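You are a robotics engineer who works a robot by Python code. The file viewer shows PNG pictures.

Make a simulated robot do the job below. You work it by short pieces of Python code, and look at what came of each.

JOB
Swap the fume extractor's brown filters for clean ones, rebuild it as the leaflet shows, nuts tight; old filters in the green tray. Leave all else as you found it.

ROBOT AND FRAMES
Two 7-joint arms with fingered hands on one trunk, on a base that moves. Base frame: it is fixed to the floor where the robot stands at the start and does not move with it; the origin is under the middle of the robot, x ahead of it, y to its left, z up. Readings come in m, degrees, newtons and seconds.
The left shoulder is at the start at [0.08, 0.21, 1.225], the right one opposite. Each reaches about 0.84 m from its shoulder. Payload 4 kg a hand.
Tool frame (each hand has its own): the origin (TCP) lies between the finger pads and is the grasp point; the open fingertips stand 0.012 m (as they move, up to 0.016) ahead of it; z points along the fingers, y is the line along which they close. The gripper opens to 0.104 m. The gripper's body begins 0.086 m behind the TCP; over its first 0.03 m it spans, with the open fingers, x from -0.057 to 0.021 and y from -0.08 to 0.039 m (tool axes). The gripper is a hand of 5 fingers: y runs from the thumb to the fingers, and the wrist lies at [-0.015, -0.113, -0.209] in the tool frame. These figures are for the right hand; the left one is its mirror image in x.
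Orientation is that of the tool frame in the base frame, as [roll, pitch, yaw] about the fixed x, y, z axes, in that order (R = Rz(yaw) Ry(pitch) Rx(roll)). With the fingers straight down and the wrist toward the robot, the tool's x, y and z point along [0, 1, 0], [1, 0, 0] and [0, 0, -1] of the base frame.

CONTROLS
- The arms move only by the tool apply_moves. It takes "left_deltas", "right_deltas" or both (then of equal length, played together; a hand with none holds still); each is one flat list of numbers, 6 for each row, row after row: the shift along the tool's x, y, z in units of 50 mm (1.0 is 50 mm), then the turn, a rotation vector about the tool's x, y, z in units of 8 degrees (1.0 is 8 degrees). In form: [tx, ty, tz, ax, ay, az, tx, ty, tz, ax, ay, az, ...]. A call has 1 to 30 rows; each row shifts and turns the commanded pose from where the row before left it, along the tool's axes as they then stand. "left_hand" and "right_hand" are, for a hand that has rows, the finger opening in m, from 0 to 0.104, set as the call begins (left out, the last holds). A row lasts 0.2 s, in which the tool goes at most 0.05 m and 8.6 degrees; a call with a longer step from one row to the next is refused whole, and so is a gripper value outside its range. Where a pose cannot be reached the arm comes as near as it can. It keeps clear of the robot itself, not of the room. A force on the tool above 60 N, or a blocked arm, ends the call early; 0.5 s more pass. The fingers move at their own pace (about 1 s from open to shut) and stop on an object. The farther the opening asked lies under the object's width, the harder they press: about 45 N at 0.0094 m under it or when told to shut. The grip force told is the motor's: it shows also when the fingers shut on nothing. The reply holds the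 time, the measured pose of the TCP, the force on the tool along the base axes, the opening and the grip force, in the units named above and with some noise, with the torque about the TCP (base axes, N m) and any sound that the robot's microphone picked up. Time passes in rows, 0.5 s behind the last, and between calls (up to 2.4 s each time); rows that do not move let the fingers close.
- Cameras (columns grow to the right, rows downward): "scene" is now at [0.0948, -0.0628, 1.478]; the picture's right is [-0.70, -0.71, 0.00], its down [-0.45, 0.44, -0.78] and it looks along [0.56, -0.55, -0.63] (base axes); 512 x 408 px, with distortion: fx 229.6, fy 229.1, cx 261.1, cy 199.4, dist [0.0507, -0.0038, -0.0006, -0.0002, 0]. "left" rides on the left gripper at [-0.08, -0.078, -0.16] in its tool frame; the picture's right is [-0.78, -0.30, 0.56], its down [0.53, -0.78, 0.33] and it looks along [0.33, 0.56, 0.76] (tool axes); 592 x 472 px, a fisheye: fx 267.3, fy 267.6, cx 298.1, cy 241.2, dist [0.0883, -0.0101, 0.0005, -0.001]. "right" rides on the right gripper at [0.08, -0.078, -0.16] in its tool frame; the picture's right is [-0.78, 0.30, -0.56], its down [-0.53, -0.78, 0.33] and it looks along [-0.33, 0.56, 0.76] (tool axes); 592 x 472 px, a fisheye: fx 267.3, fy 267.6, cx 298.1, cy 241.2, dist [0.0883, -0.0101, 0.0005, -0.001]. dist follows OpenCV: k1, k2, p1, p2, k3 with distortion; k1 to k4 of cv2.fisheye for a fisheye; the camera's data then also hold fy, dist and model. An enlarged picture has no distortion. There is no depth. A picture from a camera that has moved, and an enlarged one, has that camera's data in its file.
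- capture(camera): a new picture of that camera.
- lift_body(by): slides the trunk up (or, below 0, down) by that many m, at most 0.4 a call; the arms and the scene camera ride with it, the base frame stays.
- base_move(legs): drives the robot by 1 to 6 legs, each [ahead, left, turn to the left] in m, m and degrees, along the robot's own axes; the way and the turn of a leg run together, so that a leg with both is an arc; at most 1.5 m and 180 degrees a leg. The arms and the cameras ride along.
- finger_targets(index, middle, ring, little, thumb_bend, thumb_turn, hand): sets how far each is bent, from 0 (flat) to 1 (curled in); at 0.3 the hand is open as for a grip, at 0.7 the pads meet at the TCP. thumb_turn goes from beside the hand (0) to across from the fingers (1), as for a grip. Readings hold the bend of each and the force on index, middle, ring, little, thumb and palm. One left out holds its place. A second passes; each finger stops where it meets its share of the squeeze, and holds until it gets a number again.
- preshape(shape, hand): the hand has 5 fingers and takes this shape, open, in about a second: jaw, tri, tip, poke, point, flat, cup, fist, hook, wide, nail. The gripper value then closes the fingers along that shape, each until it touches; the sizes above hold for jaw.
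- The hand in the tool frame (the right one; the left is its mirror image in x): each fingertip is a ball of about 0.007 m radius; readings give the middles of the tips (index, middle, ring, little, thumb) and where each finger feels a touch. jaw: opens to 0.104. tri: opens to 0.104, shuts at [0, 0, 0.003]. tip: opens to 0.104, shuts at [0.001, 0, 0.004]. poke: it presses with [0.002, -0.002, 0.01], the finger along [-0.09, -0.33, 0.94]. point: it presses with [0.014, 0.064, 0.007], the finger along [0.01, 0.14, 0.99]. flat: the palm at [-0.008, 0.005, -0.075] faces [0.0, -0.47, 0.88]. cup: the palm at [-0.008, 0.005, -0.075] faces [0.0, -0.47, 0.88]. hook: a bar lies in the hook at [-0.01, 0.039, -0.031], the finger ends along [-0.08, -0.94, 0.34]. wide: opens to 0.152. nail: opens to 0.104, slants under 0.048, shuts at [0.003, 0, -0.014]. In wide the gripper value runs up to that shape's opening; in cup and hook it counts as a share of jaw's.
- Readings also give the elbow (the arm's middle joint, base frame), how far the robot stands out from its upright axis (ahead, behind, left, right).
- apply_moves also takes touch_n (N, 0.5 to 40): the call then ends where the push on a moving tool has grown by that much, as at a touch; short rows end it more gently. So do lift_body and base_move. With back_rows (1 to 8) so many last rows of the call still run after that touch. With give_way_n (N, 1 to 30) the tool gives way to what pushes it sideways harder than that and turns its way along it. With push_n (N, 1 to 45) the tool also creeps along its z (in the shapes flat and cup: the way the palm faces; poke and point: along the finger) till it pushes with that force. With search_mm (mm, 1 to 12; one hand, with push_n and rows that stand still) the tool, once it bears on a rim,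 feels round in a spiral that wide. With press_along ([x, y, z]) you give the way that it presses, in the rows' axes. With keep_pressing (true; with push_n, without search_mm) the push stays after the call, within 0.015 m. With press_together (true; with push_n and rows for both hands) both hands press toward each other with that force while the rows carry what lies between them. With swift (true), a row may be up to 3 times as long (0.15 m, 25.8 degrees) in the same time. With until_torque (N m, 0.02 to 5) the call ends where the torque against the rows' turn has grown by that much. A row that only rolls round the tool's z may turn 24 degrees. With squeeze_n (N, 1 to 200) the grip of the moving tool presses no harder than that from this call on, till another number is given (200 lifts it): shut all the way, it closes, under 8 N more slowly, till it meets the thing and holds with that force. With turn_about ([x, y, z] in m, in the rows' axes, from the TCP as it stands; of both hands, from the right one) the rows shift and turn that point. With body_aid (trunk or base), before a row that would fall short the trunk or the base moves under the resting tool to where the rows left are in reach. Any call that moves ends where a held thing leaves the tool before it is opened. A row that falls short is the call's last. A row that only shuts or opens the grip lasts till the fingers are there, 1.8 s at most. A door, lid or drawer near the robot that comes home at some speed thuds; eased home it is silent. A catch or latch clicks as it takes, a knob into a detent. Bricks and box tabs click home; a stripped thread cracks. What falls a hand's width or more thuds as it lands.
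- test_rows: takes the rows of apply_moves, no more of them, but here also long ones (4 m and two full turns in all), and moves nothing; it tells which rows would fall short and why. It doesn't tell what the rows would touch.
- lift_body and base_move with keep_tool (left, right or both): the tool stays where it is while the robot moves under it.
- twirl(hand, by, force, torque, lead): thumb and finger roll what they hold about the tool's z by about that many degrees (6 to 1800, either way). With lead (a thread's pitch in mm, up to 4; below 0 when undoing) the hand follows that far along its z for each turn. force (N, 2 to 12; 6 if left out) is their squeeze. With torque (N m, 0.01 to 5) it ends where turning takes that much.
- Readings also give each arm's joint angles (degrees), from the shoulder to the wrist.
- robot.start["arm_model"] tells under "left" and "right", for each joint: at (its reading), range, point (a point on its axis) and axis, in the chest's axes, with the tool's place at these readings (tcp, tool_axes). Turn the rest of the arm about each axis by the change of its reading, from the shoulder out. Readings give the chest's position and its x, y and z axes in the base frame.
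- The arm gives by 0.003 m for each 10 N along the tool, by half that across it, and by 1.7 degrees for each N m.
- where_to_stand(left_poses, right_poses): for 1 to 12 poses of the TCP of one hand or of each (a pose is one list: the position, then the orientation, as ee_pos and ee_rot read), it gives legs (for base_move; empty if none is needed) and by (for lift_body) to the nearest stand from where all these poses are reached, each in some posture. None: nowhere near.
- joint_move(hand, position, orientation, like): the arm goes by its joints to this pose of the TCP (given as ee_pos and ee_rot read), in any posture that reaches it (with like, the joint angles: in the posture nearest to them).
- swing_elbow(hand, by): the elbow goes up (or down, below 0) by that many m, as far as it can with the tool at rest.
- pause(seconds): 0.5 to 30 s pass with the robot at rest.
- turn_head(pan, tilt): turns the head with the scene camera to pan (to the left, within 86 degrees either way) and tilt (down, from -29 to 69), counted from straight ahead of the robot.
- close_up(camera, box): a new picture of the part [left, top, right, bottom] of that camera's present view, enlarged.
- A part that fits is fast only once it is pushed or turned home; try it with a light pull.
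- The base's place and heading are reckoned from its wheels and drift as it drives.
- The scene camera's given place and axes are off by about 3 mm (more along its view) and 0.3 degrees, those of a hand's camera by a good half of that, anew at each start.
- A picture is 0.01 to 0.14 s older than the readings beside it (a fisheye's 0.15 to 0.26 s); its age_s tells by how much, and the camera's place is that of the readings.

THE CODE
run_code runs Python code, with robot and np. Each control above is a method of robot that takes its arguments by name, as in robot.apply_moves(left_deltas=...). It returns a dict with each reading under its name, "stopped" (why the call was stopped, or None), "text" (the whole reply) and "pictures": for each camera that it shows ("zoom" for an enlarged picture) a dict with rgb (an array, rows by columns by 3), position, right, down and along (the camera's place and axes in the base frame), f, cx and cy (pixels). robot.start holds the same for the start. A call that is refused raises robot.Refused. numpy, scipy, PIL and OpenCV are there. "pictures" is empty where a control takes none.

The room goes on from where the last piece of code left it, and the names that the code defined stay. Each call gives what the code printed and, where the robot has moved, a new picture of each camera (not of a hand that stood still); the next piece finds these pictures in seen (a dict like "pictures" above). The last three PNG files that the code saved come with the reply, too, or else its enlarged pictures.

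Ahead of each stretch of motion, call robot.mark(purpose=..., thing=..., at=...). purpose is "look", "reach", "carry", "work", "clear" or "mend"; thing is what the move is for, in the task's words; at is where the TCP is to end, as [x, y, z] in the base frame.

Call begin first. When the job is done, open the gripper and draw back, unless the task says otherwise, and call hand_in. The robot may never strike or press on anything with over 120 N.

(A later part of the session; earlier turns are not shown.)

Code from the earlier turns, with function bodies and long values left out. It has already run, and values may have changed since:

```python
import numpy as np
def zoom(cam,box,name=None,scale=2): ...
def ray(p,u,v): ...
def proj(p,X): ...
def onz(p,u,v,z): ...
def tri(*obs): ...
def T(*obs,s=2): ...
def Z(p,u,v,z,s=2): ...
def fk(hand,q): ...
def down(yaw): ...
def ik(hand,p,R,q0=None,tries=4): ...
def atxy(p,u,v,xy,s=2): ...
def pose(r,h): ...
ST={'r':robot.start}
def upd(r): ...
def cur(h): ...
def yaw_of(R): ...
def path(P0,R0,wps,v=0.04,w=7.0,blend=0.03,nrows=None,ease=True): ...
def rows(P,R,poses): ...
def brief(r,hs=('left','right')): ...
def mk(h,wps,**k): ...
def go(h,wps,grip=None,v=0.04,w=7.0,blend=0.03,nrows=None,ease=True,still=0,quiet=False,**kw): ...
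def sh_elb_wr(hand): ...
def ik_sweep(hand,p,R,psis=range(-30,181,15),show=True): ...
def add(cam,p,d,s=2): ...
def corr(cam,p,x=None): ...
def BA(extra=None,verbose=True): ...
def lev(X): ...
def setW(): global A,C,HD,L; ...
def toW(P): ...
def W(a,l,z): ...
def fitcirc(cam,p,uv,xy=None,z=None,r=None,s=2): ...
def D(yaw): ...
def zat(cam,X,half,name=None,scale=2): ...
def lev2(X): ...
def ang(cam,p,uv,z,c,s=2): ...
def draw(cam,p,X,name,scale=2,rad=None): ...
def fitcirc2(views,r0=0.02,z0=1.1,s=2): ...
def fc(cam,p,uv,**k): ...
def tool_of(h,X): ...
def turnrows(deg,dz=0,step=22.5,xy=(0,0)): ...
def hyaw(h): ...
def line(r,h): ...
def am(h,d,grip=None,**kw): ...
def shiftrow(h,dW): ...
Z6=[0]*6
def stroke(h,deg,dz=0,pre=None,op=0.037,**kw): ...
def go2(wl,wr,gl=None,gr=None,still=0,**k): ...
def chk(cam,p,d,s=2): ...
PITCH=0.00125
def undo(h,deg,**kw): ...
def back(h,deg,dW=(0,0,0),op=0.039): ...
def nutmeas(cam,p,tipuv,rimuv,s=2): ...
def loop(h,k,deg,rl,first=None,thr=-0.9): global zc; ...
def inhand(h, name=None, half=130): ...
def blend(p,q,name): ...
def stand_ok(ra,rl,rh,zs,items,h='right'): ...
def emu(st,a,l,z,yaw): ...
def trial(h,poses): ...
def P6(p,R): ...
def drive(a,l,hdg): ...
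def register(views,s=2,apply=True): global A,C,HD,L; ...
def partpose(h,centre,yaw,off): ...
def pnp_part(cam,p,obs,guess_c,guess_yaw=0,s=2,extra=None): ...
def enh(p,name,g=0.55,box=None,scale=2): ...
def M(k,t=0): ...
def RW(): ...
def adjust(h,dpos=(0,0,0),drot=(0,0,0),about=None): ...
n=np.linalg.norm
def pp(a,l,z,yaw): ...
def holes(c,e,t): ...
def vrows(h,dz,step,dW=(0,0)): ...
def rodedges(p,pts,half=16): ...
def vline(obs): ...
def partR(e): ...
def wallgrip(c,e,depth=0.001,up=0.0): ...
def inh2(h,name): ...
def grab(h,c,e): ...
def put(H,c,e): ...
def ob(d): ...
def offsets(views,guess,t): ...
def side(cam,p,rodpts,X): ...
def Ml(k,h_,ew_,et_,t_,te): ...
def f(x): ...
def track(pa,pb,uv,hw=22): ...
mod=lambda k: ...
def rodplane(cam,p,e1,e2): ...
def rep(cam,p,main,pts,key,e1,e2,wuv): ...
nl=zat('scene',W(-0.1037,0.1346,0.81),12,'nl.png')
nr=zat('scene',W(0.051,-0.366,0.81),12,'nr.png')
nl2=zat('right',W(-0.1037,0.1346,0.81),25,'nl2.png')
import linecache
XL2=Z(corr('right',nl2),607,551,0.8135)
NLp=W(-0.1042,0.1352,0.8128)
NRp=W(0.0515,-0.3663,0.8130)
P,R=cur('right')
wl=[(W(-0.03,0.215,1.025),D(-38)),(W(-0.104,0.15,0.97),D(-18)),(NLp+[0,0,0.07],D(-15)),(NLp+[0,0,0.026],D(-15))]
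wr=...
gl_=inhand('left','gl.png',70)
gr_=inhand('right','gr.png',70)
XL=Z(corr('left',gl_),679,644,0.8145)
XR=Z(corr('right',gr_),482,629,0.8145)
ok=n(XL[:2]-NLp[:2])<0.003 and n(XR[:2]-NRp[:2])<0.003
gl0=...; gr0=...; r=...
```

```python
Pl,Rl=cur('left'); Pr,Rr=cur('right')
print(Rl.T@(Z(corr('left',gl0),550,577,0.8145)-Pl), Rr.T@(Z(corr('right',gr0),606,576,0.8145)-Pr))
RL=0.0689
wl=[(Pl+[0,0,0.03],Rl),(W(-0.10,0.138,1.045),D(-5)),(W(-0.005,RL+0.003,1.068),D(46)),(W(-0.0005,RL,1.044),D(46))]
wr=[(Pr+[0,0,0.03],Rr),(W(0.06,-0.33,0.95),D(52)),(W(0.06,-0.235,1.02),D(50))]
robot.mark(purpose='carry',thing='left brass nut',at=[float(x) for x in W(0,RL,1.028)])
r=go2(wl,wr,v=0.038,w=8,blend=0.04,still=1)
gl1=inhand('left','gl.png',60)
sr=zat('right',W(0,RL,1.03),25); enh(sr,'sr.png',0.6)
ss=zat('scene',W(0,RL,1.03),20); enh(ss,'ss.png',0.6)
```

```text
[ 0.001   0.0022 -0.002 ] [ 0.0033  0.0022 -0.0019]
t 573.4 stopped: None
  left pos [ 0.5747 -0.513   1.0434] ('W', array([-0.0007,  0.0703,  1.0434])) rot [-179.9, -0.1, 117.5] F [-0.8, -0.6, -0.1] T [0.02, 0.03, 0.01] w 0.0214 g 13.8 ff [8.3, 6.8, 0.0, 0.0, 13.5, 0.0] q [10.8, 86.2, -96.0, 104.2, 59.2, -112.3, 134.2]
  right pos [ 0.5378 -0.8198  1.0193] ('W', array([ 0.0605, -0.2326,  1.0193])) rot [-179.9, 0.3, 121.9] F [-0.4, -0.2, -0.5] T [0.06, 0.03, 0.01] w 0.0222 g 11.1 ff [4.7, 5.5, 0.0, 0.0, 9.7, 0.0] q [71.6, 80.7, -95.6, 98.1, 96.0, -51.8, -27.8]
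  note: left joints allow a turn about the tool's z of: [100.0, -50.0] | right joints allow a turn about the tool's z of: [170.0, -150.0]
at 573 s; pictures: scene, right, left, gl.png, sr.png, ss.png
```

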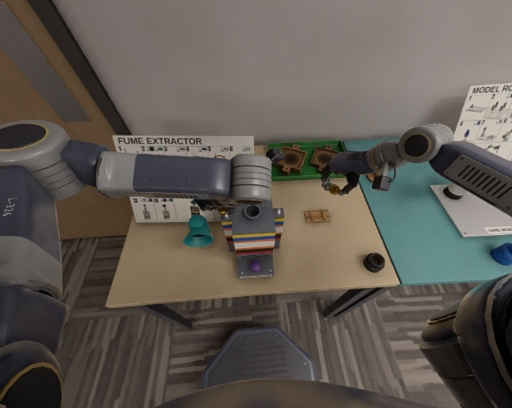

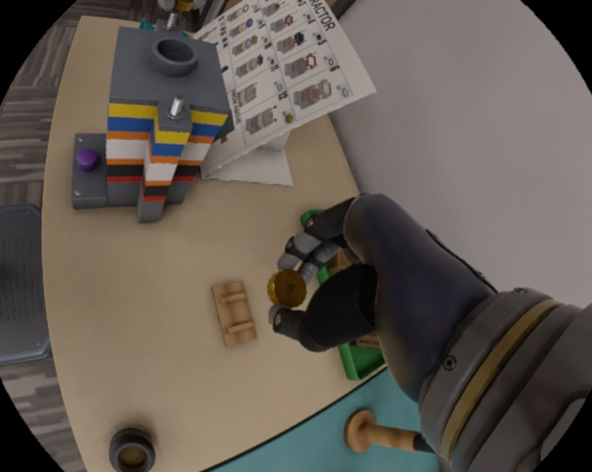

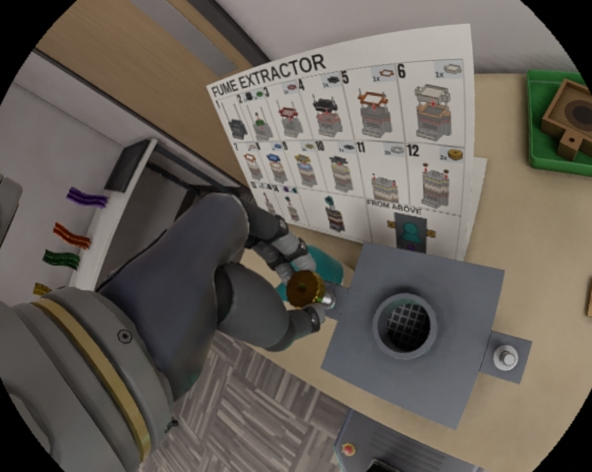

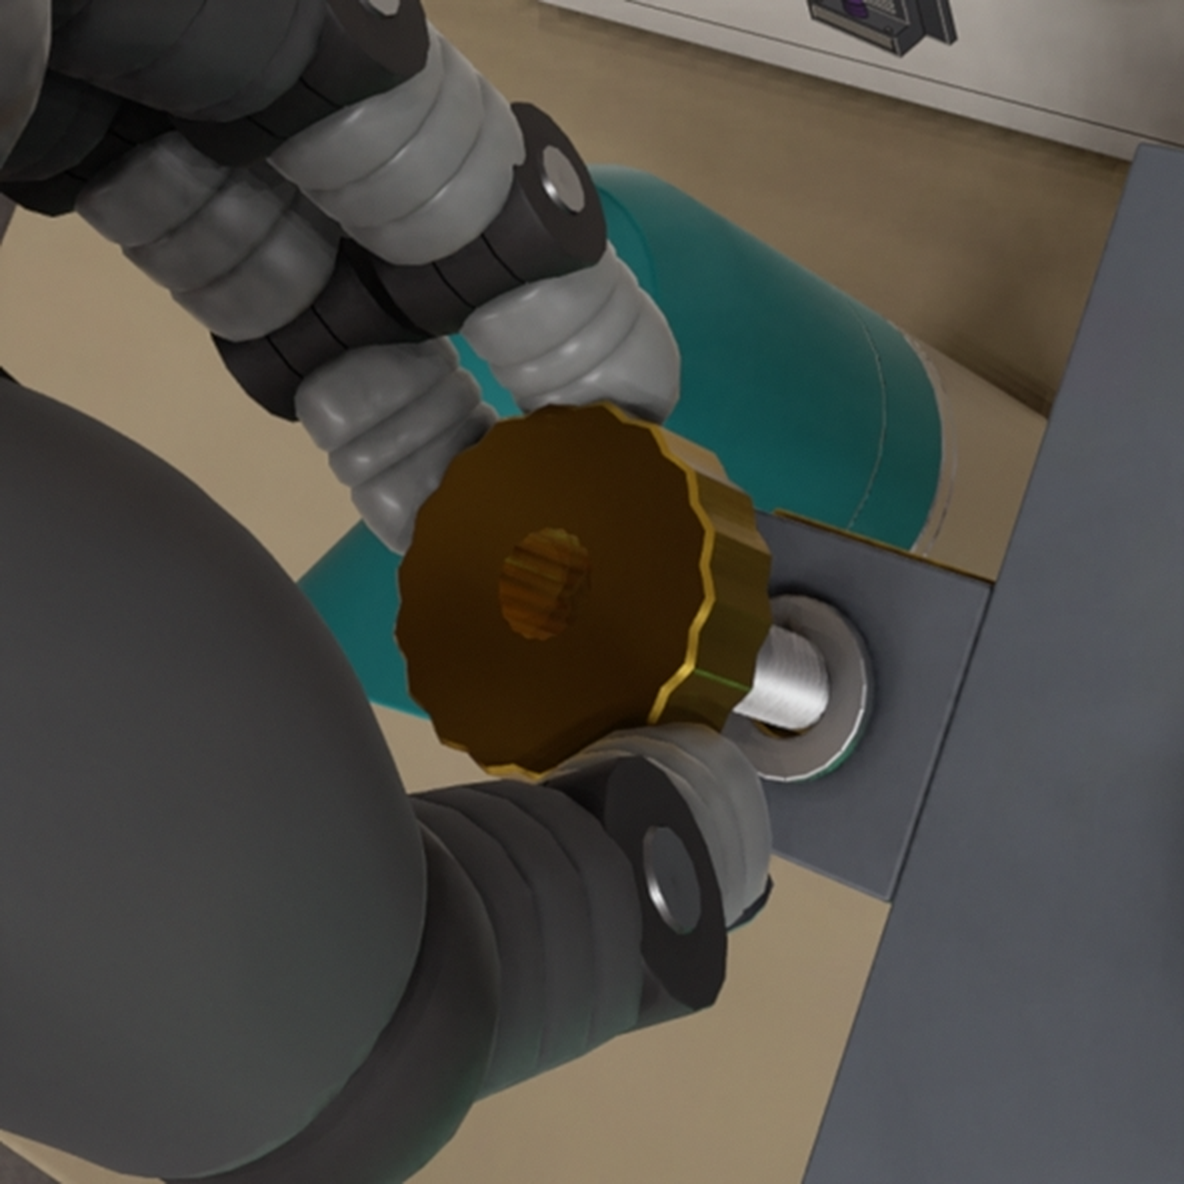

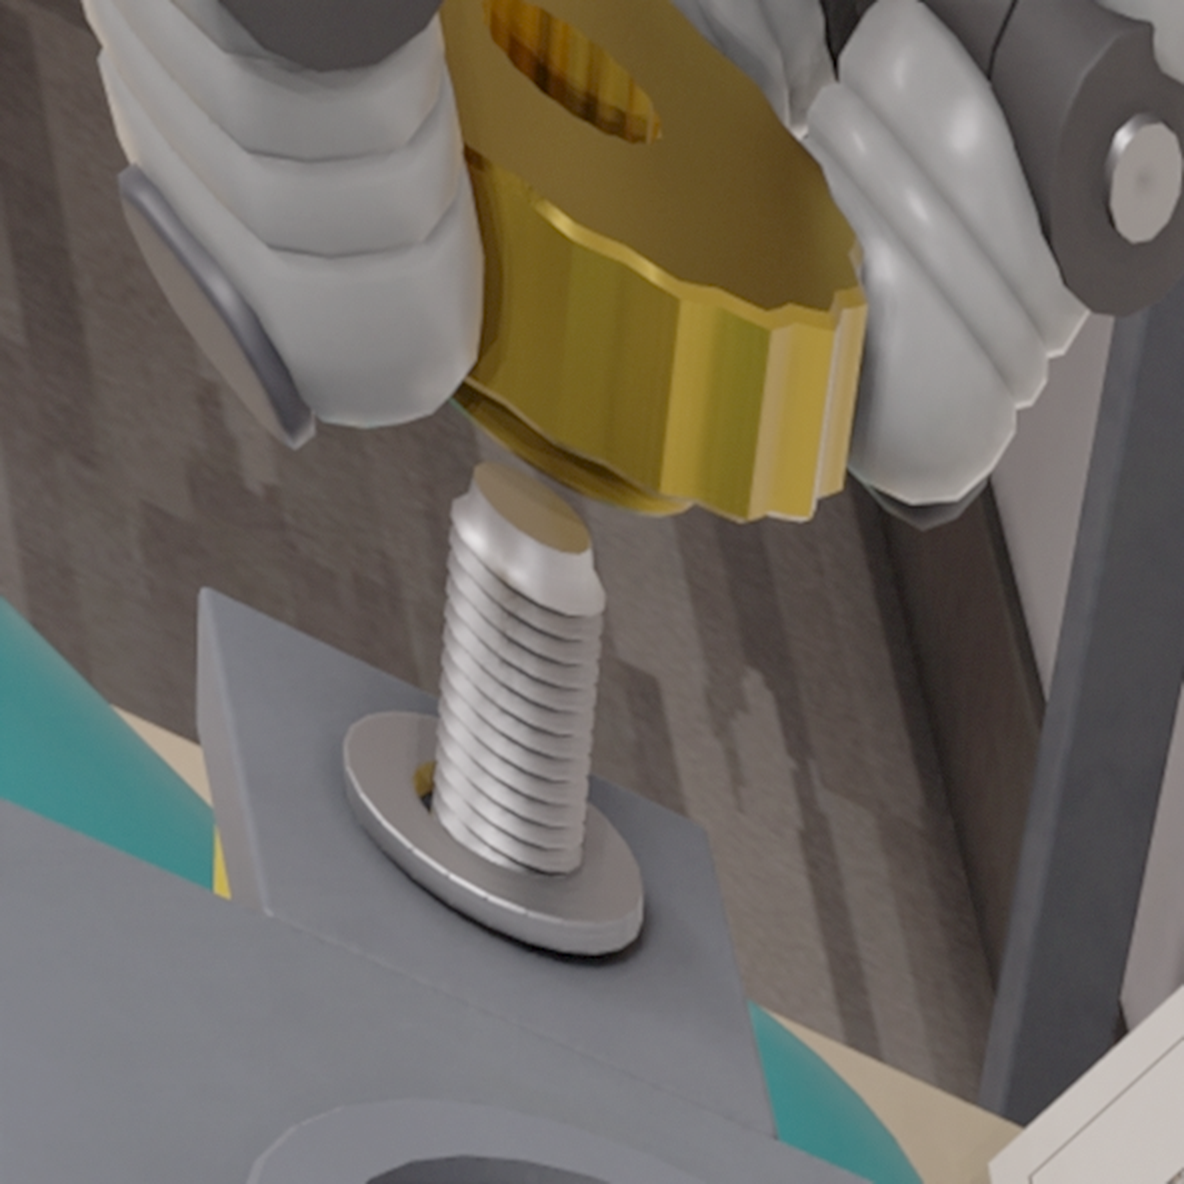

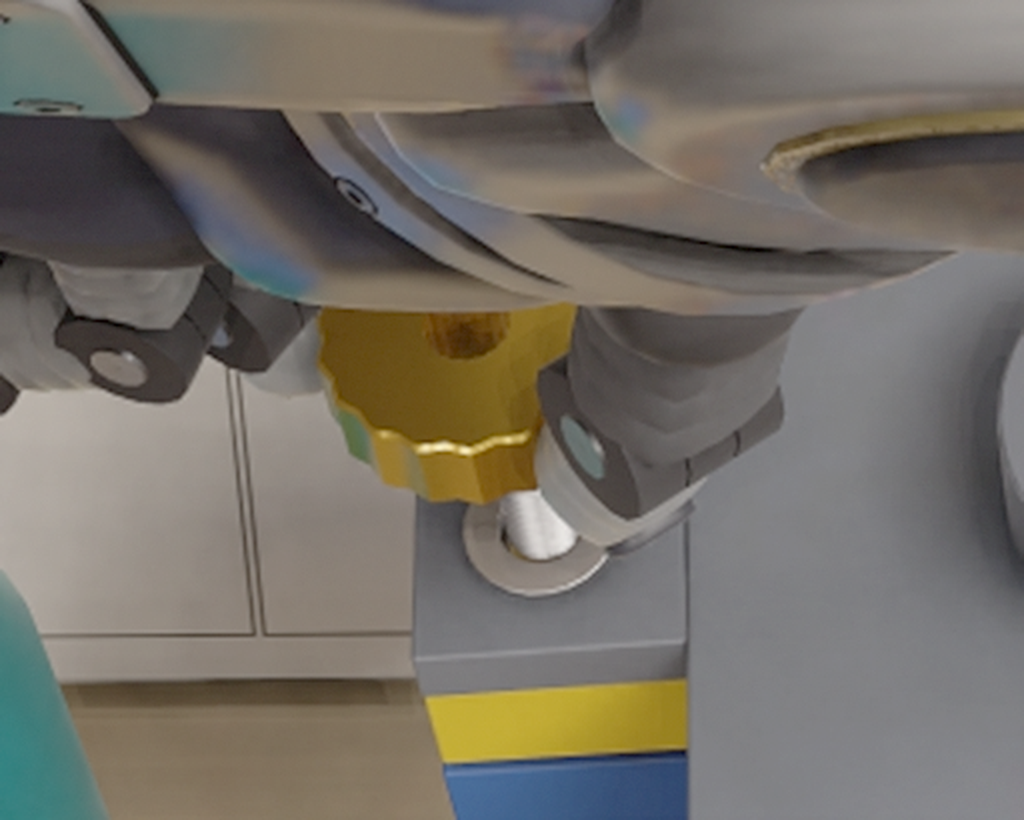

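```python
def nutoff(views,ztop):
    Am=[];b=[]
    for cam,p,uv,e1,e2 in views:
        o,nn=rodplane(cam,p,e1,e2); X=Z(corr(cam,p),*uv,ztop); nW=np.array([nn[:2]@A,nn[:2]@L]); d=(o-X)@nn*1000
        print(cam,'n',np.round(nW,2),'rod-nut',round(d,2),'nut',toW(X)); Am.append(nW); b.append(d)
    x=np.linalg.lstsq(np.array(Am),np.array(b),rcond=None)[0]; print('move',np.round(x,2),'res',np.round(np.array(Am)@x-b,2)); return x/1000
dx=nutoff([('left',gl1,(544,584),[(775,625),(800,633)],[(742,713),(785,728)]),('right',sr,(572,70),[(451,530),(436,790)],[(604,610),(584,850)]),('scene',ss,(466,322),[(499,500),(508,540)],[(575,530),(577,540)])],1.0455)
```

```text
left n [1.   0.03] rod-nut -0.72 nut [-0.0011  0.0711  1.0455]
right n [ 0.99 -0.16] rod-nut -0.08 nut [-0.0029  0.0686  1.0455]
scene n [ 0.22 -0.98] rod-nut 2.36 nut [-0.      0.0722  1.0455]
move [-0.57 -2.56] res [ 0.07 -0.07  0.01]
at 573 s; pictures: none, as the robot has not moved
```

```python
d=shiftrow('left',(dx[0]*0.6,dx[1]*0.6,-0.001))+shiftrow('left',(dx[0]*0.4,dx[1]*0.4,-0.001))+vrows('left',-0.003,0.001)+vrows('left',-0.014,0.002)
r=am('left',d,touch_n=2.5)
gl1=inhand('left','gl.png',60)
sr=zat('right',W(0,RL,1.03),25); enh(sr,'sr.png',0.6)
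```

```text
576.5 W [-0.0007  0.0666  1.0271] yaw 45.8 F [0.5, 0.3, -1.4] Tz -0.01 w 0.0209 ff [7.5, 6.6, 0.0, 0.0, 13.1, 0.0] ["stopped in row 12 (left hand): the force on the tool changed by as much as was asked; the commanded pose now lies on the row's line, as far along as the tool got"]
at 577 s; pictures: scene, left, gl.png, sr.png
```

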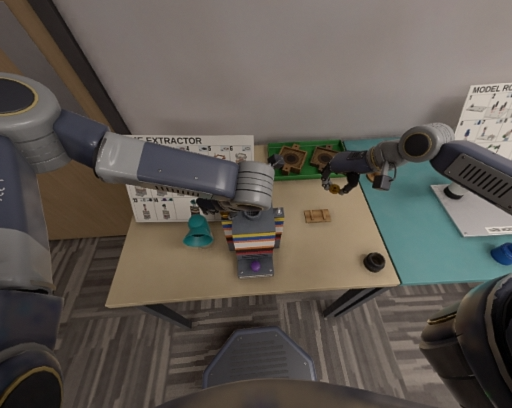

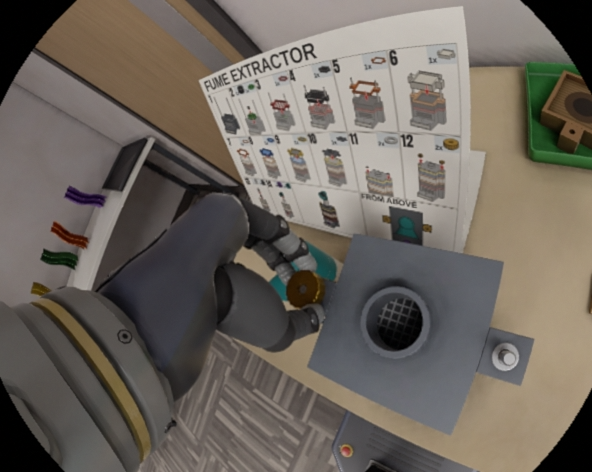

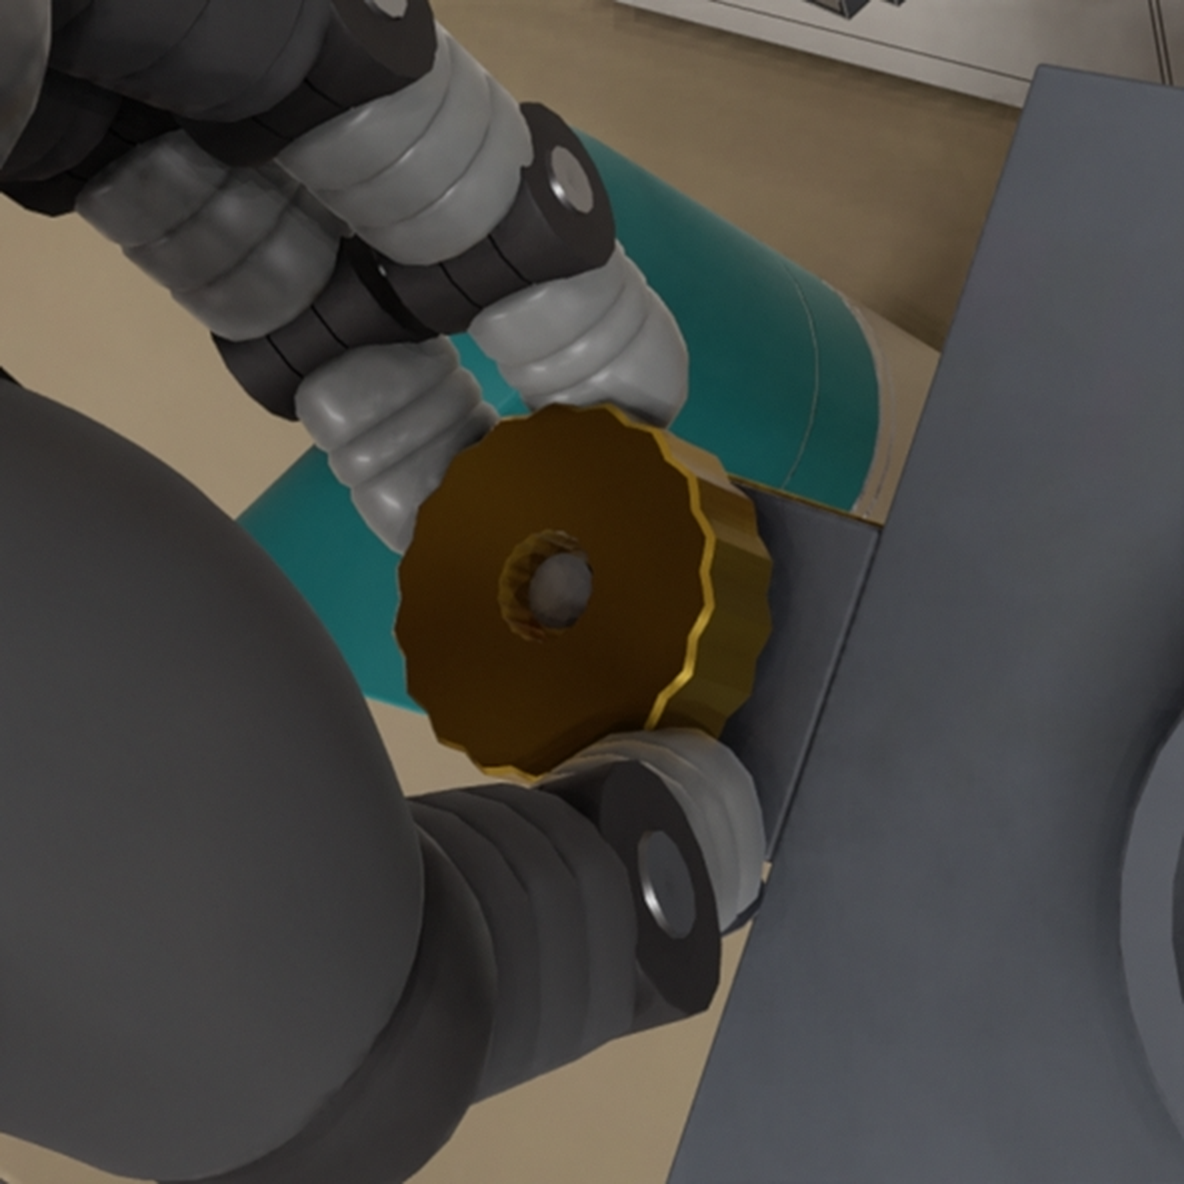

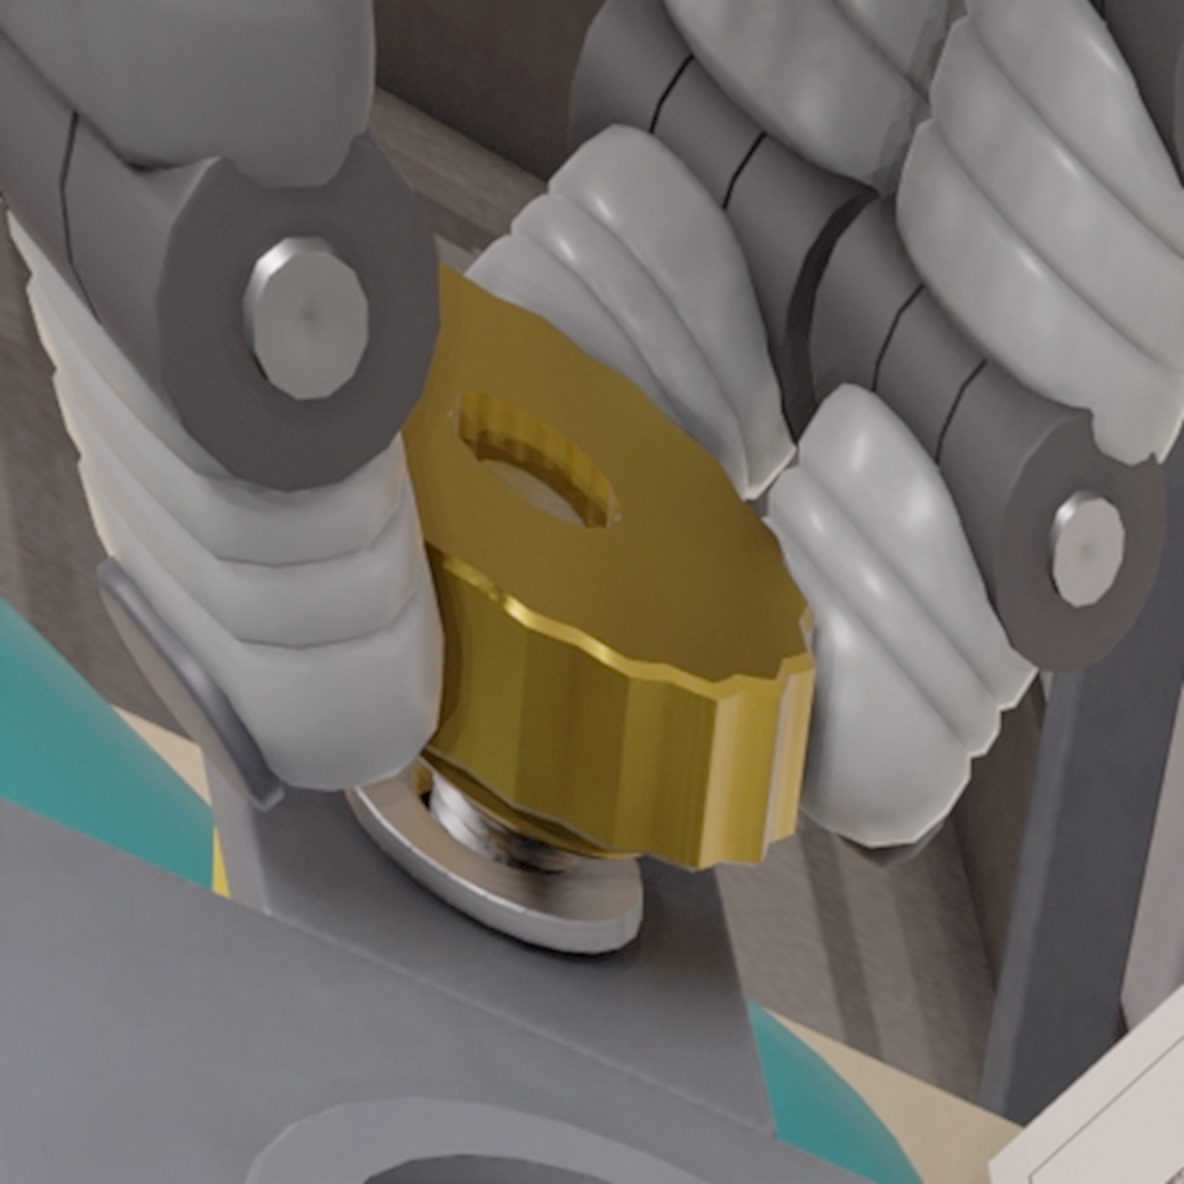

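```python
robot.mark(purpose='work',thing='left brass nut',at=[float(x) for x in W(0,RL,1.0215)])
d=[0,0,0.0012/0.05,0,0,0]+turnrows(224,PITCH*224/360+0.0003,step=19)
try:
    r=am('left',d,until_torque=0.25,turn_about=[0.001,0.0013,0])
except robot.Refused as ex:
    print('refused',ex)
print(r['left_joint angles'],r['left_ft_torque'],[l for l in r['text'].split('\n') if not l.startswith(('left_','right_'))])
gl1=inhand('left','gl.png',60)
sr=zat('right',W(0,RL,1.025),25); enh(sr,'sr.png',0.6)
```

```text
580.5 W [0.0004 0.068  1.026 ] yaw -178.4 F [-2.2, -2.8, 4.6] Tz 0.05 w 0.0208 ff [7.8, 10.7, 0.0, 0.1, 13.7, 0.0] 
[11.9, 86.5, -97.1, 63.8, 119.9, -104.0, -126.3] [-0.03, 0.04, 0.05] ['time_s: 580.5', "left joints allow a turn about the tool's z of: [60.0, -110.0]", 'trunk travel left (down, up): [-0.669, 0.171]', 'robot x, y, heading: [0.1484, -0.442, -16.8]', 'stands out: [0.599, 0.27, 0.357, 0.566]', 'chest position: [0.1537, -0.445, 1.2933]', 'chest axes: [[0.9566, -0.2913, -0.0023], [0.2913, 0.9566, 0.0015], [0.0018, -0.0021, 1.0]]', 'head pan, tilt: [-5.1, 55.0]']
at 580 s; pictures: scene, left, gl.png, sr.png
```

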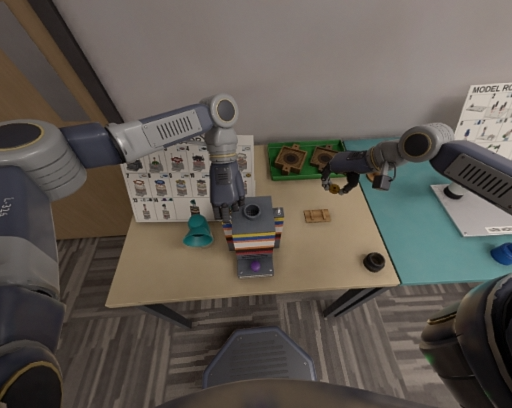

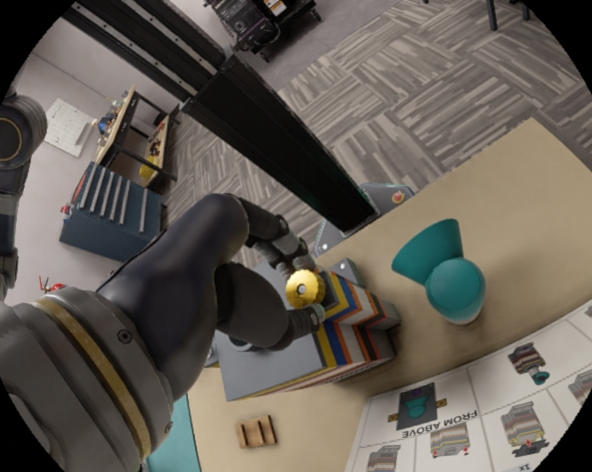

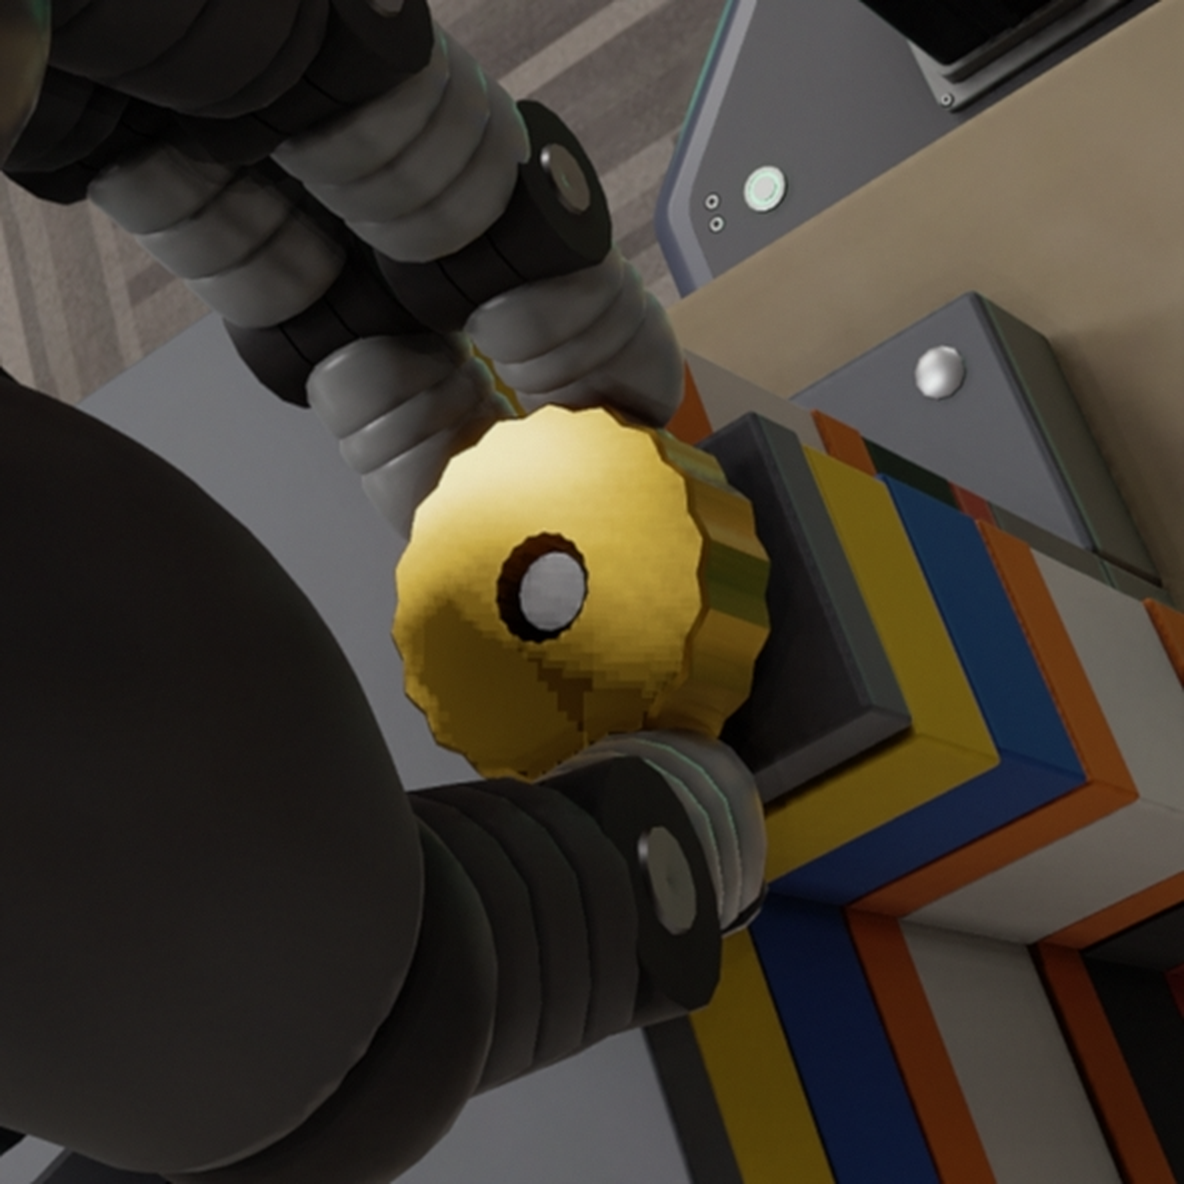

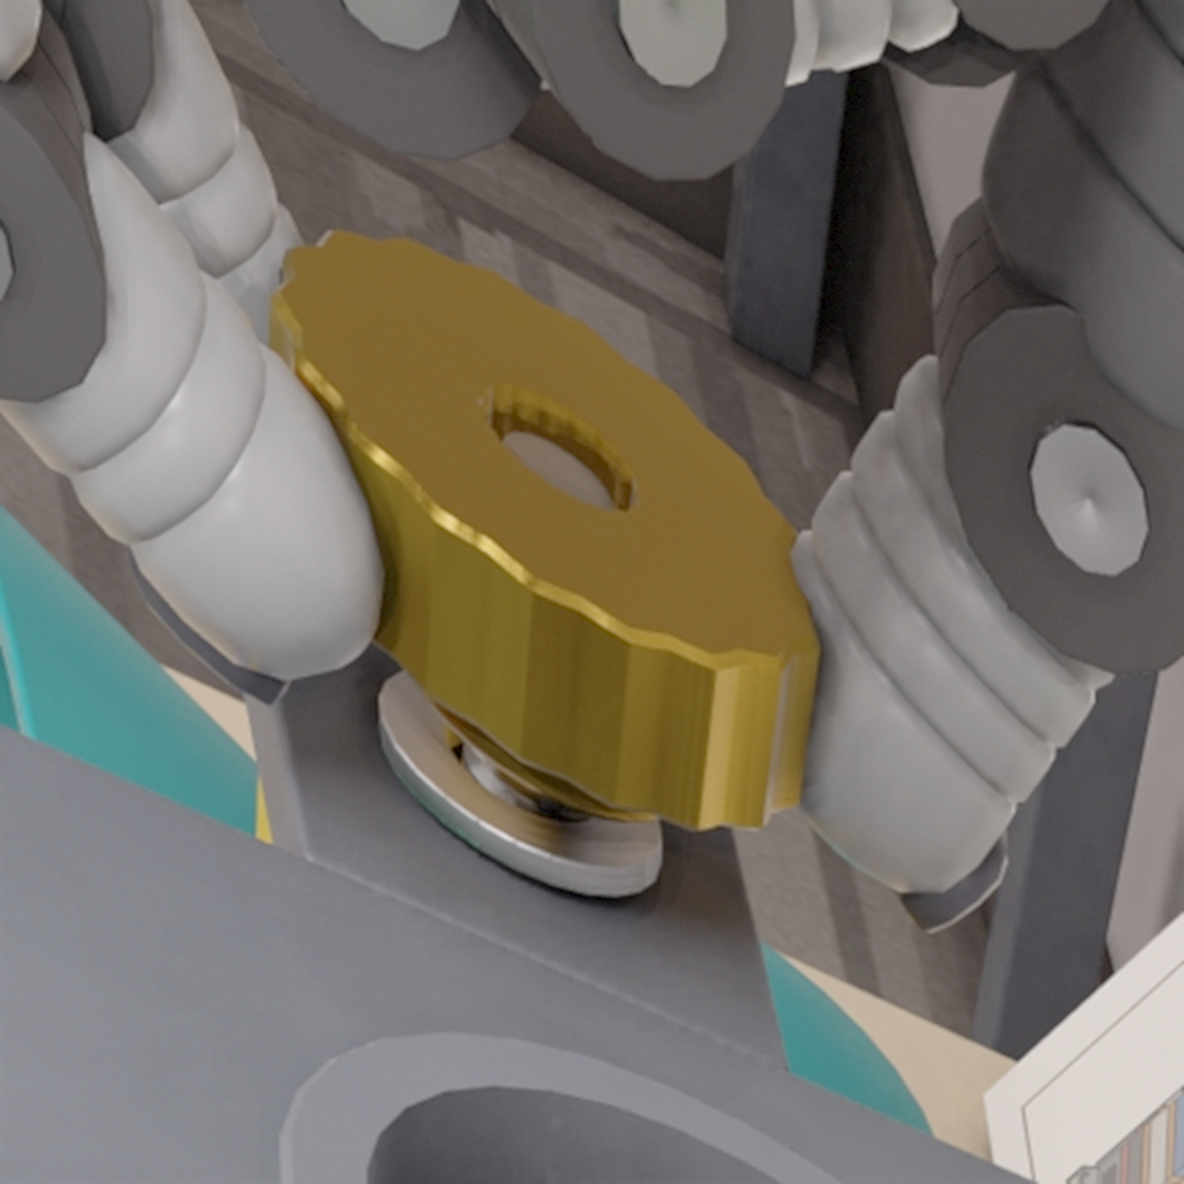

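```python
def stroke(h,deg,dW=(0,0,0),ta=None,tq=0.2,bdeg=None,step=19,sq=None):
    kw={} if ta is None else dict(turn_about=list(ta))
    r=am(h,Z6+shiftrow(h,dW)+turnrows(-(bdeg or deg),0,step=23.9),0.039,**kw)
    if r['stopped']: return r
    if sq: kw['squeeze_n']=sq
    return am(h,Z6+turnrows(deg,PITCH*deg/360,step=step),0.0,until_torque=tq,**kw)
taL=(0.0008,0.001,0)
for i in range(4):
    r=stroke('left',224,(0,-0.0003,0.0010) if i==0 else (0,0,0),taL)
    if r['stopped'] or 'heard' in r['text']: break
gl1=inhand('left','gl.png',60)
sr=zat('right',W(0,RL,1.025),25); enh(sr,'sr.png',0.6)
```

```text
585.7 W [0.0003 0.0676 1.0257] yaw 45.8 F [-0.4, 0.8, 0.9] Tz 0.0 w 0.0374 ff [0.0, 0.0, 0.0, 0.0, 0.0, 0.0] 
589.5 W [0.001  0.0688 1.0248] yaw -178.4 F [-3.8, -0.1, 1.6] Tz 0.03 w 0.0211 ff [7.2, 8.6, 0.0, 0.1, 10.8, 0.0] 
594.5 W [-0.0006  0.068   1.0251] yaw 45.6 F [0.3, -0.1, -0.1] Tz -0.04 w 0.0402 ff [0.0, 0.0, 0.1, 0.0, 0.0, 0.1] 
598.7 W [0.0004 0.0689 1.0242] yaw -178.5 F [-1.4, -1.4, -0.1] Tz 0.04 w 0.0216 ff [7.5, 7.8, 0.0, 0.0, 12.7, 0.1] 
603.0 W [0.0001 0.0676 1.0234] yaw 45.8 F [0.6, 0.3, 0.2] Tz 0.0 w 0.0382 ff [0.1, 0.0, 0.0, 0.1, 0.0, 0.0] 
607.5 W [0.0005 0.0689 1.0232] yaw -178.1 F [-2.5, 0.4, 0.2] Tz 0.04 w 0.0222 ff [6.9, 9.1, 0.0, 0.0, 11.1, 0.1] 
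611.9 W [-0.0013  0.0678  1.0227] yaw 45.7 F [0.0, 0.1, 0.7] Tz -0.02 w 0.0392 ff [0.1, 0.0, 0.0, 0.0, 0.0, 0.0] 
616.1 W [0.     0.0676 1.0211] yaw -178.4 F [-2.8, -0.7, 1.9] Tz 0.09 w 0.024 ff [6.7, 8.1, 0.0, 0.1, 11.8, 0.0]
at 616 s; pictures: scene, left, gl.png, sr.png
```

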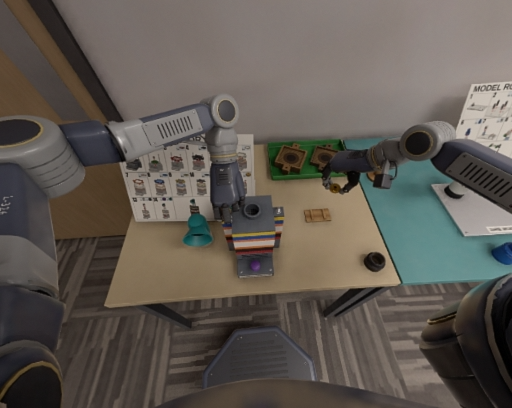

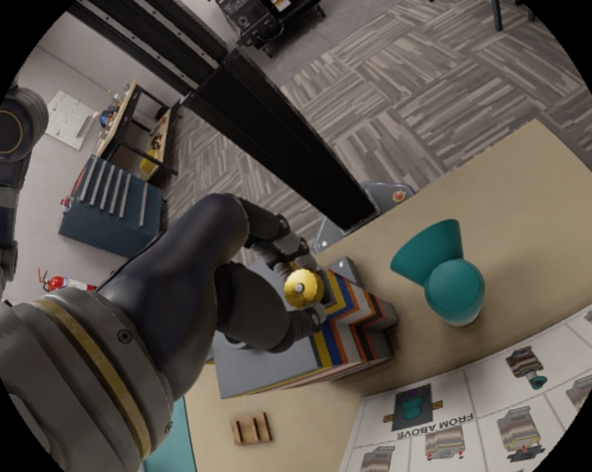

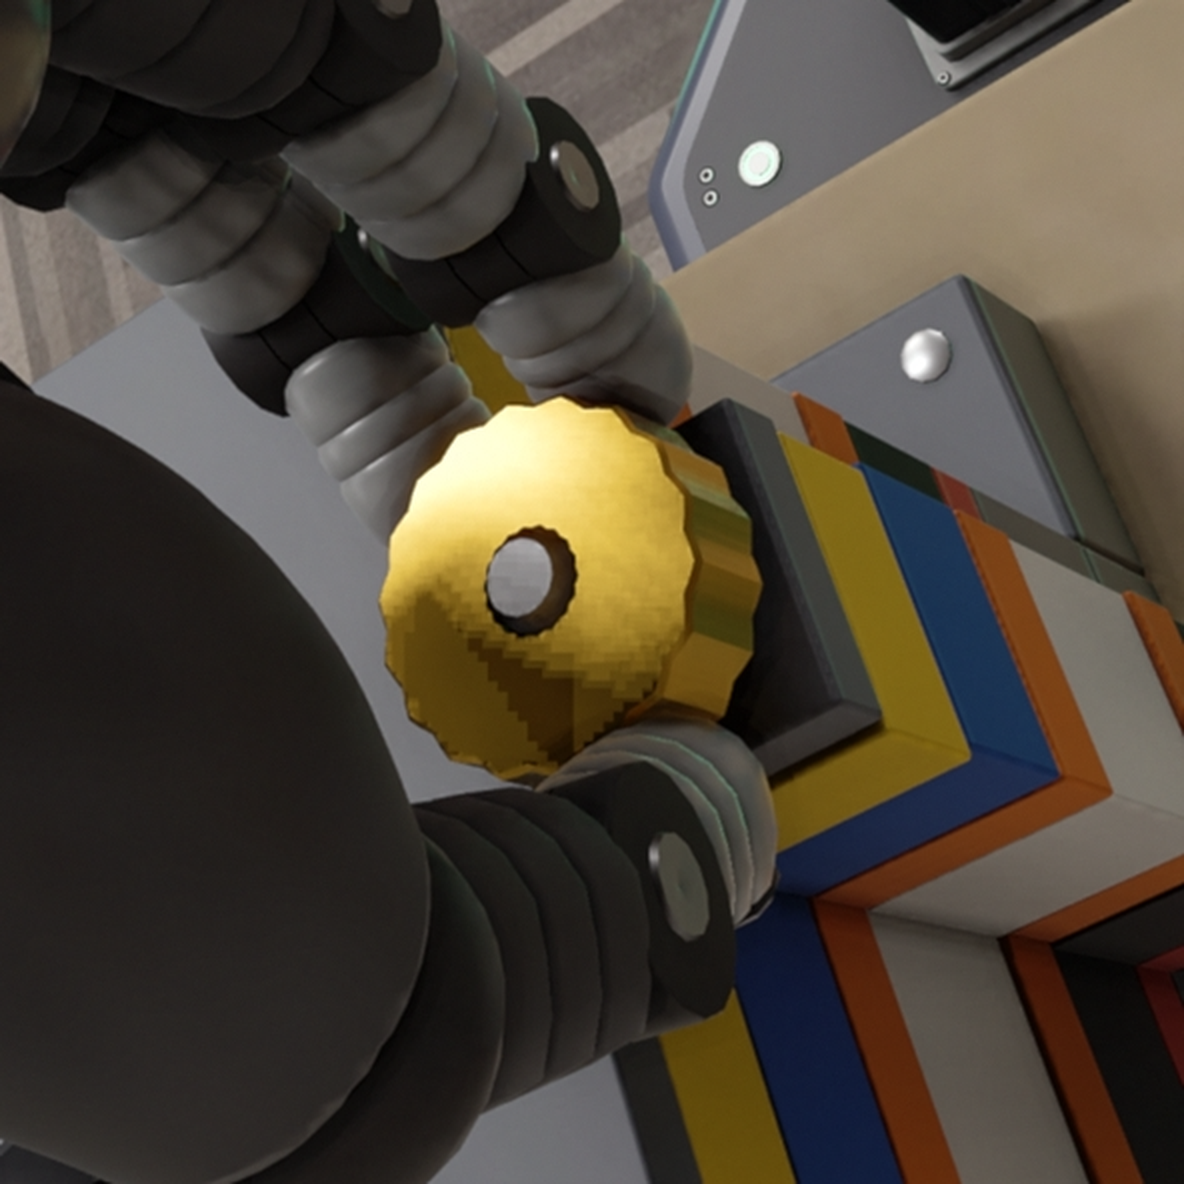

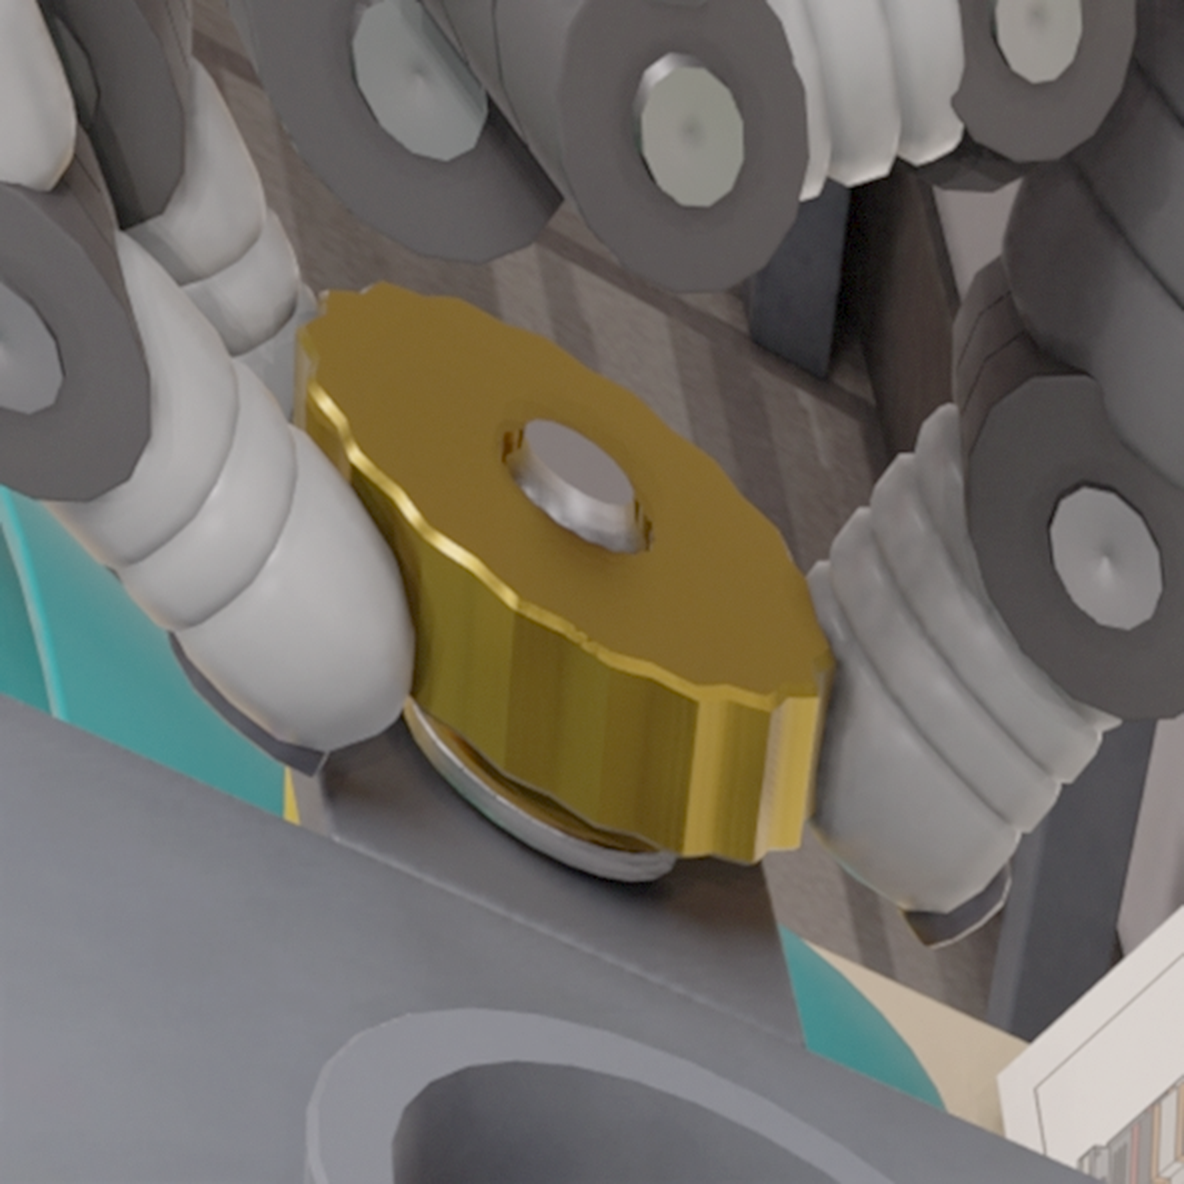

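```python
nutmeas('left',gl1,[(487,585),(497,551),(522,537),(545,549),(552,575),(541,606),(516,617),(495,607)],[(561,396),(612,408),(656,441),(686,492),(695,566),(685,630),(654,690),(508,404),(457,433),(416,479),(388,540),(379,601),(386,660),(410,720)])
r=stroke('left',224,(-0.0003,0,0.0017),taL)
gl1=inhand('left','gl.png',60)
print(r['stopped'])
```

```text
tipW [-0.003   0.0673  1.0259] protrusion mm 1.53 r 14.86 res 0.24
620.6 W [-0.0013  0.0663  1.0225] yaw 45.8 F [0.6, 0.6, 0.6] Tz 0.01 w 0.0395 ff [0.0, 0.1, 0.1, 0.1, 0.0, 0.1] 
623.7 W [-0.0018  0.0648  1.0224] yaw -15.3 F [0.9, -3.2, -0.2] Tz 0.21 w 0.02 ff [5.8, 12.4, 0.0, 0.1, 16.3, 0.1] ['stopped in row 5 (left hand): the torque grew by the amount asked; the commanded pose is now the measured one']
stopped in row 5 (left hand): the torque grew by the amount asked; the commanded pose is now the measured one
at 624 s; pictures: scene, right, left, gl.png
```

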